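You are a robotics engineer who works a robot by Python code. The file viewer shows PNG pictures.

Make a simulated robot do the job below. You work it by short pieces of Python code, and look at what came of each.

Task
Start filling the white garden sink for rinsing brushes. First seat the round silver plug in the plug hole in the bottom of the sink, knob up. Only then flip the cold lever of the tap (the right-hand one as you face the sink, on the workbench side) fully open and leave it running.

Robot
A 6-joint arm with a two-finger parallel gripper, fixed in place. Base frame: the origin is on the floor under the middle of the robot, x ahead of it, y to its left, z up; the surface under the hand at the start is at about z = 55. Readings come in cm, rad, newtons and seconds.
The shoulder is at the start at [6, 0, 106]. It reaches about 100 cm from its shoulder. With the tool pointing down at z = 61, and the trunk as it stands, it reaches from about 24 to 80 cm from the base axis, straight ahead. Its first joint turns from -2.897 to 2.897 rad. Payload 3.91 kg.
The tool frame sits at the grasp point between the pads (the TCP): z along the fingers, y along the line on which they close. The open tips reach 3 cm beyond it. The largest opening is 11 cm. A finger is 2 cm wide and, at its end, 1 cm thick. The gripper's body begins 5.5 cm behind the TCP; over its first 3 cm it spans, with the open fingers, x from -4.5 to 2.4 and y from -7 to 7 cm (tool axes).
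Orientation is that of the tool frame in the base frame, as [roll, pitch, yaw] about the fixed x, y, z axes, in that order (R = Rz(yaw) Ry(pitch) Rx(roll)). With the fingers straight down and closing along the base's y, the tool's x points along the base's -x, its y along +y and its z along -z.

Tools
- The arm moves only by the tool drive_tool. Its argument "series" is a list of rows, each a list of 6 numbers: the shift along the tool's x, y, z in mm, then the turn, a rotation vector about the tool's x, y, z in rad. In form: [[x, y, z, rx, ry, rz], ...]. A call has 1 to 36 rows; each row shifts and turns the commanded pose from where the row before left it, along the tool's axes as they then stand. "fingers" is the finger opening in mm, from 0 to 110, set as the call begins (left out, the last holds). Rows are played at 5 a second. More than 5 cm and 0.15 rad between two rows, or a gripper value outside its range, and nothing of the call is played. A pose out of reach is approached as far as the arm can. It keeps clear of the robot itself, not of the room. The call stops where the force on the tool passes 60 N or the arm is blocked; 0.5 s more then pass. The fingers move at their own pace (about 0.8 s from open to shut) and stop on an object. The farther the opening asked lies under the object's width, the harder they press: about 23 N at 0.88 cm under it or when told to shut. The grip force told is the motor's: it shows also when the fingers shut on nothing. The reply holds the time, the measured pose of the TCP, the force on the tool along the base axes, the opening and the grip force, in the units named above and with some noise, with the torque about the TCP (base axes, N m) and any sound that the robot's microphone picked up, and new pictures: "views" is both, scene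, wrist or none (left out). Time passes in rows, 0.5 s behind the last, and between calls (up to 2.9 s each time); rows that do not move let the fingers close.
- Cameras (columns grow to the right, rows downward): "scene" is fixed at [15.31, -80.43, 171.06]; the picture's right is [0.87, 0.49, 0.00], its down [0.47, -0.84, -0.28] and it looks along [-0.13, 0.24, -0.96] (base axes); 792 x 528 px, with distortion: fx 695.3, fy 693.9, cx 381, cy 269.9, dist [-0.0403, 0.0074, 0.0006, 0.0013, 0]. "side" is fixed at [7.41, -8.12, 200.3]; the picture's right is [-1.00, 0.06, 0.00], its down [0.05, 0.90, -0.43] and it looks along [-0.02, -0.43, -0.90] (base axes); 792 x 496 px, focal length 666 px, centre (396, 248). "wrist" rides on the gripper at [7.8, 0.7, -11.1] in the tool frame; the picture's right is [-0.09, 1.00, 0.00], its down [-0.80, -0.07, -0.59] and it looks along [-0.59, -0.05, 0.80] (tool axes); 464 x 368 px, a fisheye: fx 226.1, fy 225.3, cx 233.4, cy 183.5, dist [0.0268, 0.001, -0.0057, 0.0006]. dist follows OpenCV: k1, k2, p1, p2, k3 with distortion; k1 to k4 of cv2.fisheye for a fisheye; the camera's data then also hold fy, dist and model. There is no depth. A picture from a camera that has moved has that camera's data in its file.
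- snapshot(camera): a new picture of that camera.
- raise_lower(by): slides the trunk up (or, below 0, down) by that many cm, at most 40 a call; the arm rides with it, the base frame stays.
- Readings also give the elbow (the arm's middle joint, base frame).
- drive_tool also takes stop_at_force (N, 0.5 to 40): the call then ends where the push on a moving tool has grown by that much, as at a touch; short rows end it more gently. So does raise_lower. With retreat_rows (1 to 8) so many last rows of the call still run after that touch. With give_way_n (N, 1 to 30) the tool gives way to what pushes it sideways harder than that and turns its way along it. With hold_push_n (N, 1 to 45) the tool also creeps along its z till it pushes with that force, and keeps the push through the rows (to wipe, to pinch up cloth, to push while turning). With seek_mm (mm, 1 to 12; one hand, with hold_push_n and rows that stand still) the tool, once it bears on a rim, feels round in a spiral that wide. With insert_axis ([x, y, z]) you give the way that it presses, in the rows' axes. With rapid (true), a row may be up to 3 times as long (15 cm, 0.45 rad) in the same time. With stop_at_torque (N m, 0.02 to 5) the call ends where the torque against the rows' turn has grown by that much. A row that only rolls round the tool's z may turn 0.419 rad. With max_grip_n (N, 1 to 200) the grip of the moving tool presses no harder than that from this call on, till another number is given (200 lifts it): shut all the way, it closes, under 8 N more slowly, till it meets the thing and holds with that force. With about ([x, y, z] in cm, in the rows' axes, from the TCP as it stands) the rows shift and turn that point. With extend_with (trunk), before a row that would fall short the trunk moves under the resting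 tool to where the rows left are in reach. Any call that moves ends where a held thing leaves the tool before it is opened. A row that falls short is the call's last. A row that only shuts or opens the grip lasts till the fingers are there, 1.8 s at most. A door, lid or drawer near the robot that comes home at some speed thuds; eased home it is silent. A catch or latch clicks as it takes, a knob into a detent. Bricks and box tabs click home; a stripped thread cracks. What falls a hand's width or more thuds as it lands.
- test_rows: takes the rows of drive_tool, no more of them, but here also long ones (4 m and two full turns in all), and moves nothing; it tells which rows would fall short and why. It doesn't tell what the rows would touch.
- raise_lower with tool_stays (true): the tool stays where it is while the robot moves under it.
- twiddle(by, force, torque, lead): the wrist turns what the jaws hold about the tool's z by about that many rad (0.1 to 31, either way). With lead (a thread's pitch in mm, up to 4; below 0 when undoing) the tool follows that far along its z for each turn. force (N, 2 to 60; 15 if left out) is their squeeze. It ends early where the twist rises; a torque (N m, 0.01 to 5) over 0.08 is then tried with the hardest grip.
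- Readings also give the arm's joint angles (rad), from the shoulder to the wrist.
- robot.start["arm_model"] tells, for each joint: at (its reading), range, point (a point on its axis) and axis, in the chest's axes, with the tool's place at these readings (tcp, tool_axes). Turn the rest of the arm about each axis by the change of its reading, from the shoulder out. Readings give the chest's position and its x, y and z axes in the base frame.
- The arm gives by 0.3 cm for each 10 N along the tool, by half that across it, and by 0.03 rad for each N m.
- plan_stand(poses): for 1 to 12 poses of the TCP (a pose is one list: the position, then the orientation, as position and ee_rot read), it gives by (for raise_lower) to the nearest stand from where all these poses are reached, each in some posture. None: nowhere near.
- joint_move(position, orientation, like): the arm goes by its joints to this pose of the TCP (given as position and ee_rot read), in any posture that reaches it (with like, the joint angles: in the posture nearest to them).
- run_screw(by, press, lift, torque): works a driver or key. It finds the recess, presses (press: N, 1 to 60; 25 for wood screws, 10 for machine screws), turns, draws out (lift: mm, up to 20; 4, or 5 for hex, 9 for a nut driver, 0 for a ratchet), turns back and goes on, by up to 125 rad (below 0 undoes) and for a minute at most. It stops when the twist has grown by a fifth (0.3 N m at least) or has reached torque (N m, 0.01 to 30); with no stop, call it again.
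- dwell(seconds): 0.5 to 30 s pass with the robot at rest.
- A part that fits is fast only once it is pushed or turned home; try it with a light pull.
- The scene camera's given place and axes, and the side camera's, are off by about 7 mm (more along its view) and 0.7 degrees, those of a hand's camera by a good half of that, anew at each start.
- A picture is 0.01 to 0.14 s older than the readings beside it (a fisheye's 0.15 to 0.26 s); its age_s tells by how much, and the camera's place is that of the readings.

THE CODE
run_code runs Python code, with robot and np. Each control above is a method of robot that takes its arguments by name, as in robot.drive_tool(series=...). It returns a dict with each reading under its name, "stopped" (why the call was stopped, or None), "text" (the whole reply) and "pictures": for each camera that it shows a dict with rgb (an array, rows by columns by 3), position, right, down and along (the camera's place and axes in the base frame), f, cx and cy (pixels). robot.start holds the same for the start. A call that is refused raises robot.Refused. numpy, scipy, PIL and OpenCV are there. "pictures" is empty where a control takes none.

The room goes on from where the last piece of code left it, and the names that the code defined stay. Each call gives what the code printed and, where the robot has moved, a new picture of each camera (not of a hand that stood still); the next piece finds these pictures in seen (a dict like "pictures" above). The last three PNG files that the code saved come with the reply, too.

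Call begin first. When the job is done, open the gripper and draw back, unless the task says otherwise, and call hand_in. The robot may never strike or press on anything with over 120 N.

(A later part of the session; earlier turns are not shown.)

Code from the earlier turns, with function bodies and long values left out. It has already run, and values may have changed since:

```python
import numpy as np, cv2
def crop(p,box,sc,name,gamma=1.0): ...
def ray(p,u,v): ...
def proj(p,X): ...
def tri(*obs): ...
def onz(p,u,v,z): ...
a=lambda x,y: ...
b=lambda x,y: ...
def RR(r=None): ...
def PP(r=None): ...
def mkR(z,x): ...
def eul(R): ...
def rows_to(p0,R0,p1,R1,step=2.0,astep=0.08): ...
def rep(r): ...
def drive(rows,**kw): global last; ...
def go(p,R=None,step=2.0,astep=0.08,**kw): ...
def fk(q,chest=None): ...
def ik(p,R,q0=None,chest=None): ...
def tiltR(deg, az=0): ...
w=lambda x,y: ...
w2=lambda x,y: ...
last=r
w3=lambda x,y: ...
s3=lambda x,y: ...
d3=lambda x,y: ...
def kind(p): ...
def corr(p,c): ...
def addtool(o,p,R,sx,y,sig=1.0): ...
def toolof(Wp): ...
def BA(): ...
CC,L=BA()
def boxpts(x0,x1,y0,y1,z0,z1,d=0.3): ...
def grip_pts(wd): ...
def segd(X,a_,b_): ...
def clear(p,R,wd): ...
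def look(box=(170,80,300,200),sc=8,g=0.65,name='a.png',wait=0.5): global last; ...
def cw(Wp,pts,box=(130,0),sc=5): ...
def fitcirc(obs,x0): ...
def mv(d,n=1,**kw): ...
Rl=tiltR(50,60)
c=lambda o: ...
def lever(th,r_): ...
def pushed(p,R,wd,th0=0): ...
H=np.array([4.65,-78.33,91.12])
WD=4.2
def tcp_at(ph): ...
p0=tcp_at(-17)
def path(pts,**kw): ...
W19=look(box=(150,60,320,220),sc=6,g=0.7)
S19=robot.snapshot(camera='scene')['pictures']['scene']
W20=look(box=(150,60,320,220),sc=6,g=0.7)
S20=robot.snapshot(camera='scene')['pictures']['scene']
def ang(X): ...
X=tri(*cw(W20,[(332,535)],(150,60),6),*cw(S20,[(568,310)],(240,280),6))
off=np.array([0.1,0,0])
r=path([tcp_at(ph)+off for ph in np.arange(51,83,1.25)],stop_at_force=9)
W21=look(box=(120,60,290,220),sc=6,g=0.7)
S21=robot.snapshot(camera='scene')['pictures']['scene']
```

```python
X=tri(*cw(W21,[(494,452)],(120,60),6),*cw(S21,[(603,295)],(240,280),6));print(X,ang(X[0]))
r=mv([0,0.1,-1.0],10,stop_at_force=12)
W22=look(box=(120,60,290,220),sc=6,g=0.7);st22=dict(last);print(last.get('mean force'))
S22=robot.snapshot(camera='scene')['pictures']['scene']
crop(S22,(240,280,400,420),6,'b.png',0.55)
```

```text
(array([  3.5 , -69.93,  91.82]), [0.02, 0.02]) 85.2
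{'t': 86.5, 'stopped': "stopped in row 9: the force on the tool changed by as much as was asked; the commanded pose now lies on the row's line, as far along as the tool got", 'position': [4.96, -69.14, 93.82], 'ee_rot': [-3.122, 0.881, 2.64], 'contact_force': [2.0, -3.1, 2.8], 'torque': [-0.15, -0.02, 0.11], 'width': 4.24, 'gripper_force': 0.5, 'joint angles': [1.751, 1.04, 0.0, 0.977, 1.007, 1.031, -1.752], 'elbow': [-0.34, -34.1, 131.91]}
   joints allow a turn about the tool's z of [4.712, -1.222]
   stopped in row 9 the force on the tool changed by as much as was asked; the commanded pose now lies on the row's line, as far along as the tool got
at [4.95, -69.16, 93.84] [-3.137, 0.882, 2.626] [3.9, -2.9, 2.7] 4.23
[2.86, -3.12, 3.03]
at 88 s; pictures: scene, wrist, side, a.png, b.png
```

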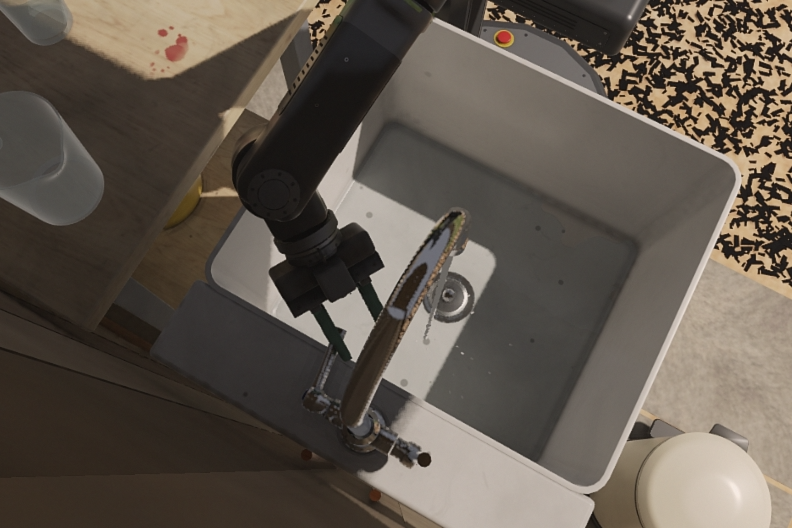

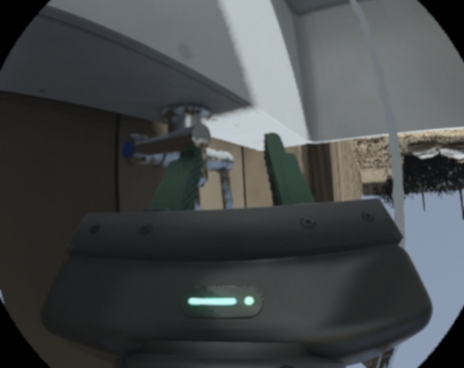

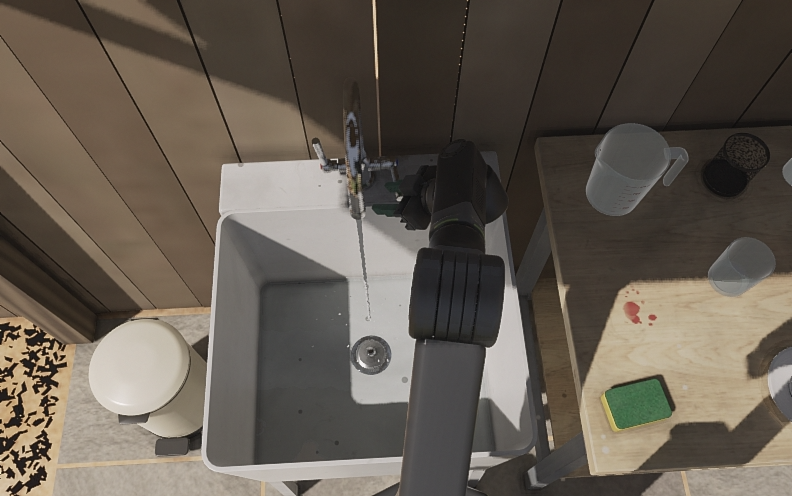

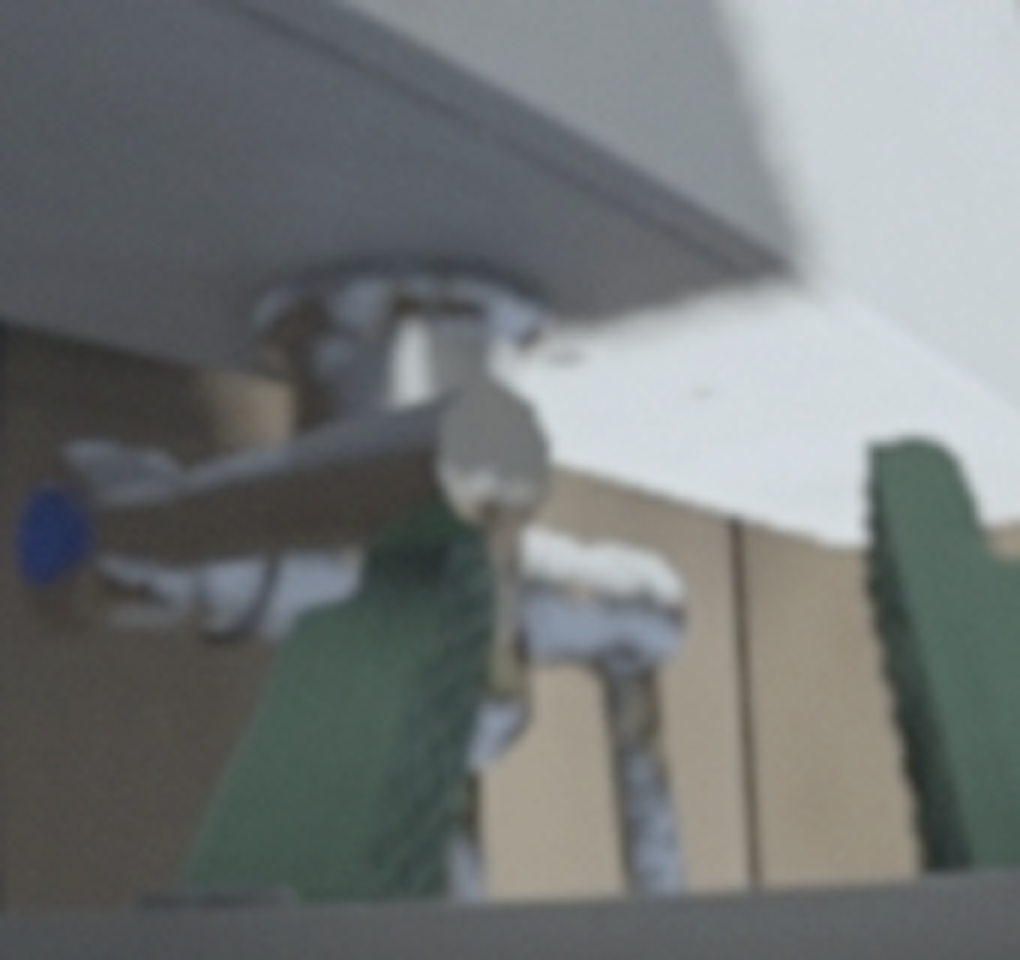

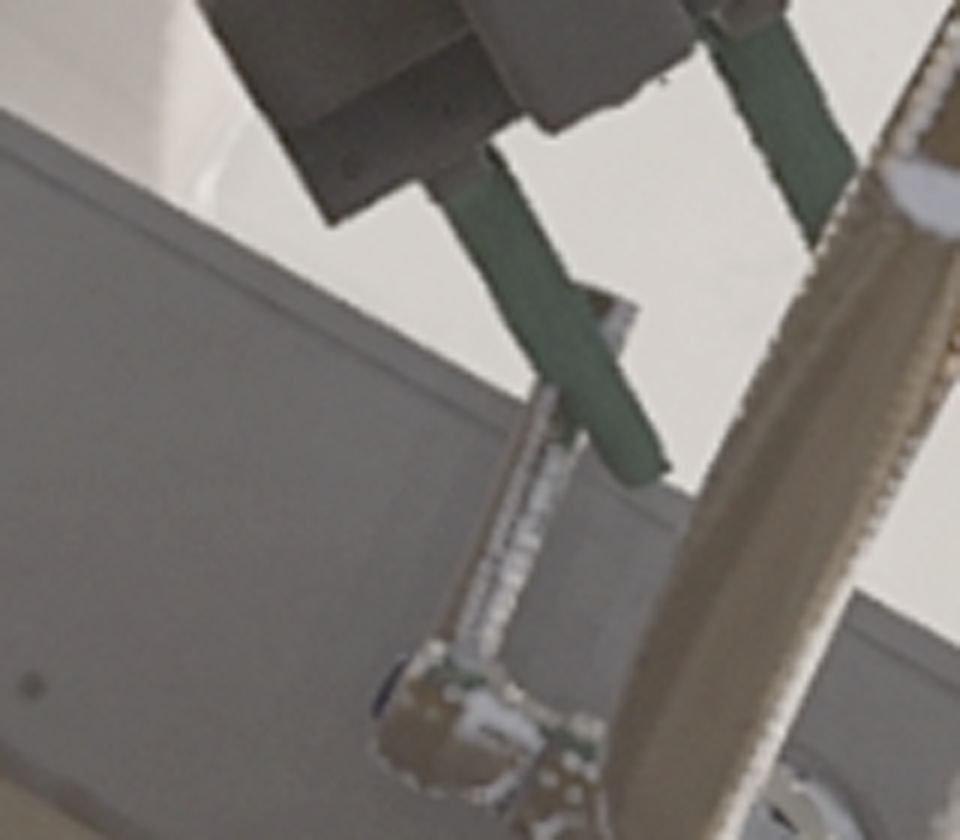

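```python
r=mv([0,0,3.5],5)
r=go([-3,-65,102],Rl,step=1.5)
W23=look(box=(130,20,300,180),sc=6,g=0.7,name='c.png');st23=dict(last)
r=go([-7,-52,110],tiltR(25,30),step=2.0,fingers=110)
r=go([-14,-42,114],tiltR(0,0),step=2.0)
last=robot.dwell(seconds=2)
S24=robot.snapshot(camera='scene')['pictures']['scene']
crop(S24,(280,240,500,480),4,'b.png',0.65)
D24=robot.snapshot(camera='side')['pictures']['side']
crop(D24,(270,110,470,400),3.5,'a.png',0.7)
print('pred tip at 85',proj(corr(S24,CC),lever(85.2,8.45)),(proj(corr(W23,CC),lever(85.2,8.45))[0]-[130,20]+.5)*6)
```

```text
{'t': 89.0, 'stopped': None, 'position': [4.8, -68.93, 97.16], 'ee_rot': [-3.141, 0.877, 2.614], 'contact_force': [-0.2, 0.0, 0.3], 'torque': [-0.03, -0.02, -0.01], 'width': 4.19, 'gripper_force': 0.0, 'joint angles': [1.751, 0.988, 0.0, 0.977, 0.977, 1.061, -1.681], 'elbow': [0.41, -32.89, 133.94]}
   joints allow a turn about the tool's z of [4.538, -1.222]
{'t': 90.9, 'stopped': None, 'position': [-2.75, -64.98, 102.16], 'ee_rot': [3.139, 0.869, 2.617], 'contact_force': [-0.5, 0.1, -0.7], 'torque': [0.0, 0.0, 0.02], 'width': 4.19, 'gripper_force': 0.1, 'joint angles': [1.88, 0.892, 0.0, 1.009, 0.93, 1.203, -1.7], 'elbow': [-3.17, -28.92, 136.84]}
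   joints allow a turn about the tool's z of [4.712, -1.222]
at [-2.76, -64.98, 102.16] [3.138, 0.871, 2.618] [0.4, -0.1, 1.0] 4.19
{'t': 93.7, 'stopped': None, 'position': [-7.11, -52.15, 110.27], 'ee_rot': [3.141, 0.436, 2.095], 'contact_force': [-0.3, 0.1, -0.4], 'torque': [-0.01, 0.0, -0.01], 'width': 10.97, 'gripper_force': 0.0, 'joint angles': [1.815, 0.473, 0.0, 1.401, 0.363, 0.976, -0.93], 'elbow': [2.17, -14.79, 146.61]}
   joints allow a turn about the tool's z of [3.84, -2.094]
{'t': 96.0, 'stopped': None, 'position': [-14.22, -41.92, 113.53], 'ee_rot': [-3.141, -0.003, 1.566], 'contact_force': [0.6, 0.1, -0.4], 'torque': [0.01, 0.0, -0.04], 'width': 10.97, 'gripper_force': 0.1, 'joint angles': [1.878, 0.398, 0.0, 1.414, -0.002, 1.33, -0.302], 'elbow': [2.46, -11.4, 147.69]}
   joints allow a turn about the tool's z of [3.316, -2.618]
pred tip at 85 [[340.38 328.95]] [534.52 378.85]
at 98 s; pictures: scene, wrist, side, c.png, b.png, a.png
```

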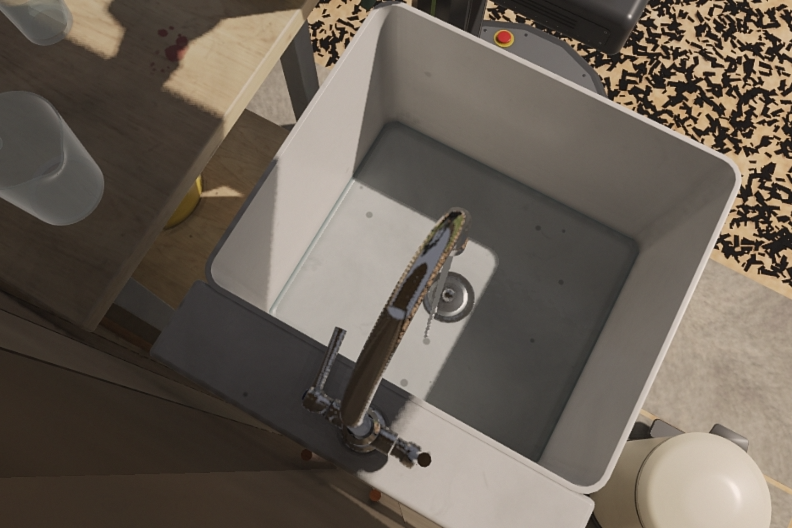

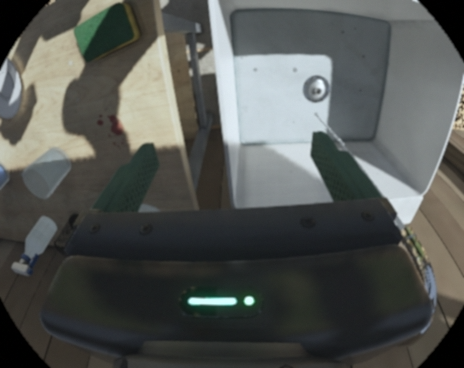

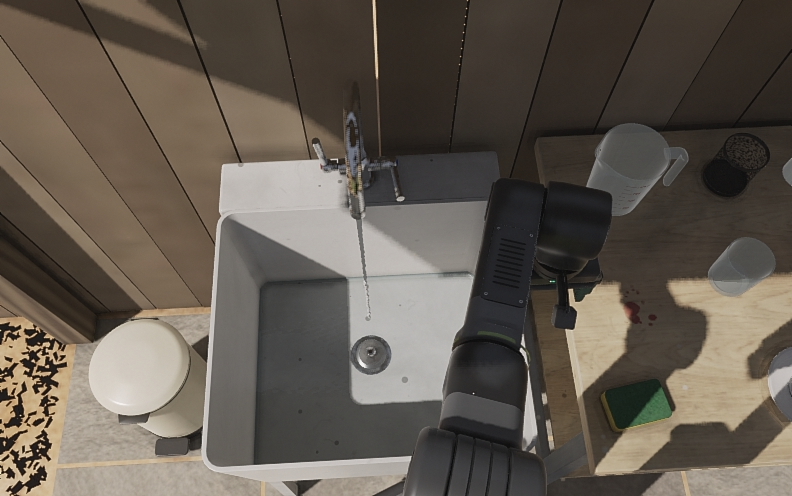

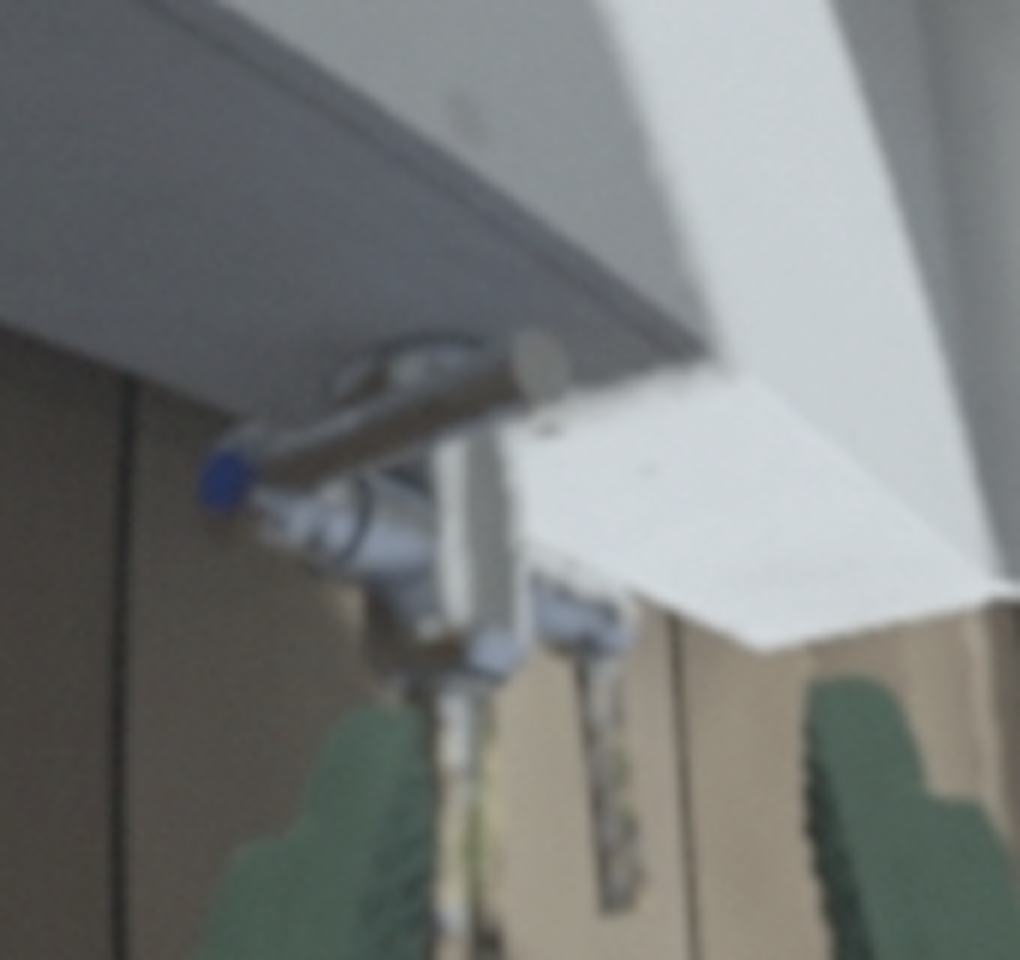

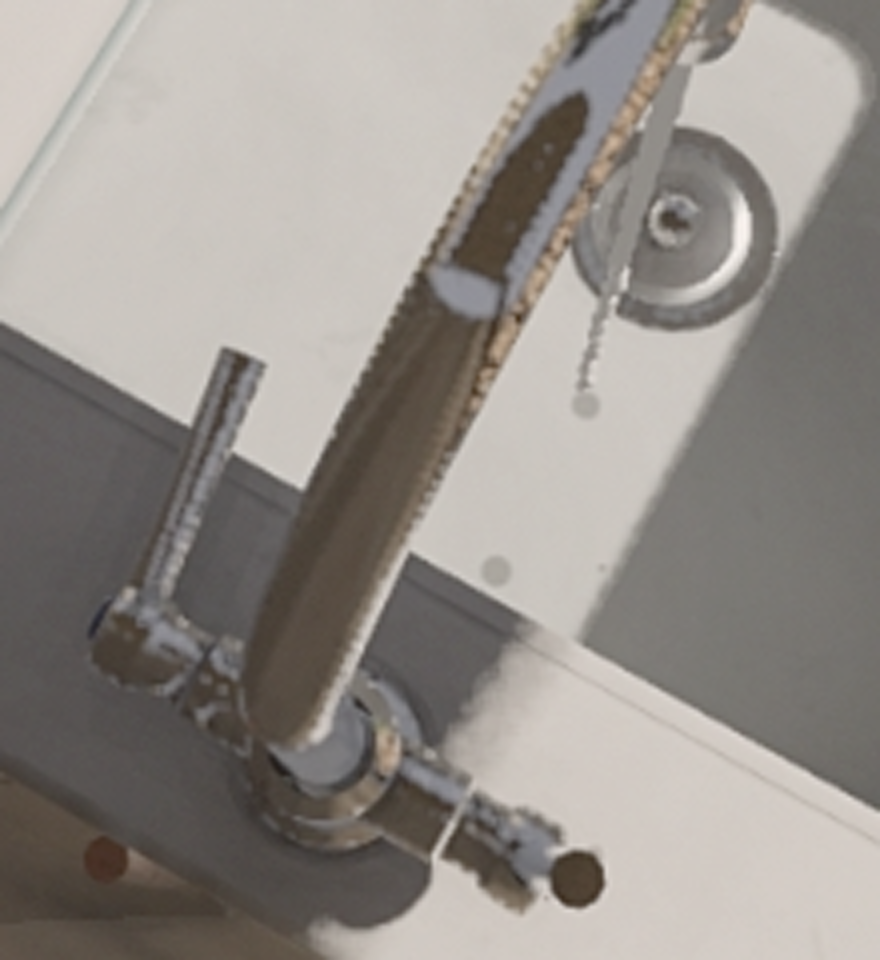

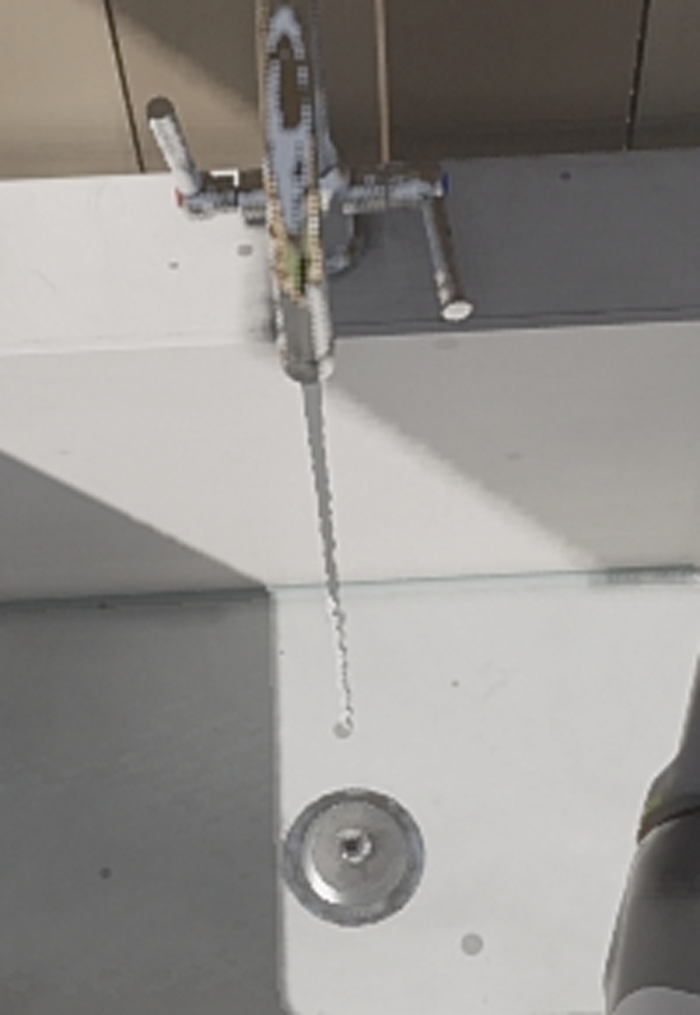

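Request:
hand_in()

```text
Handed in.
```

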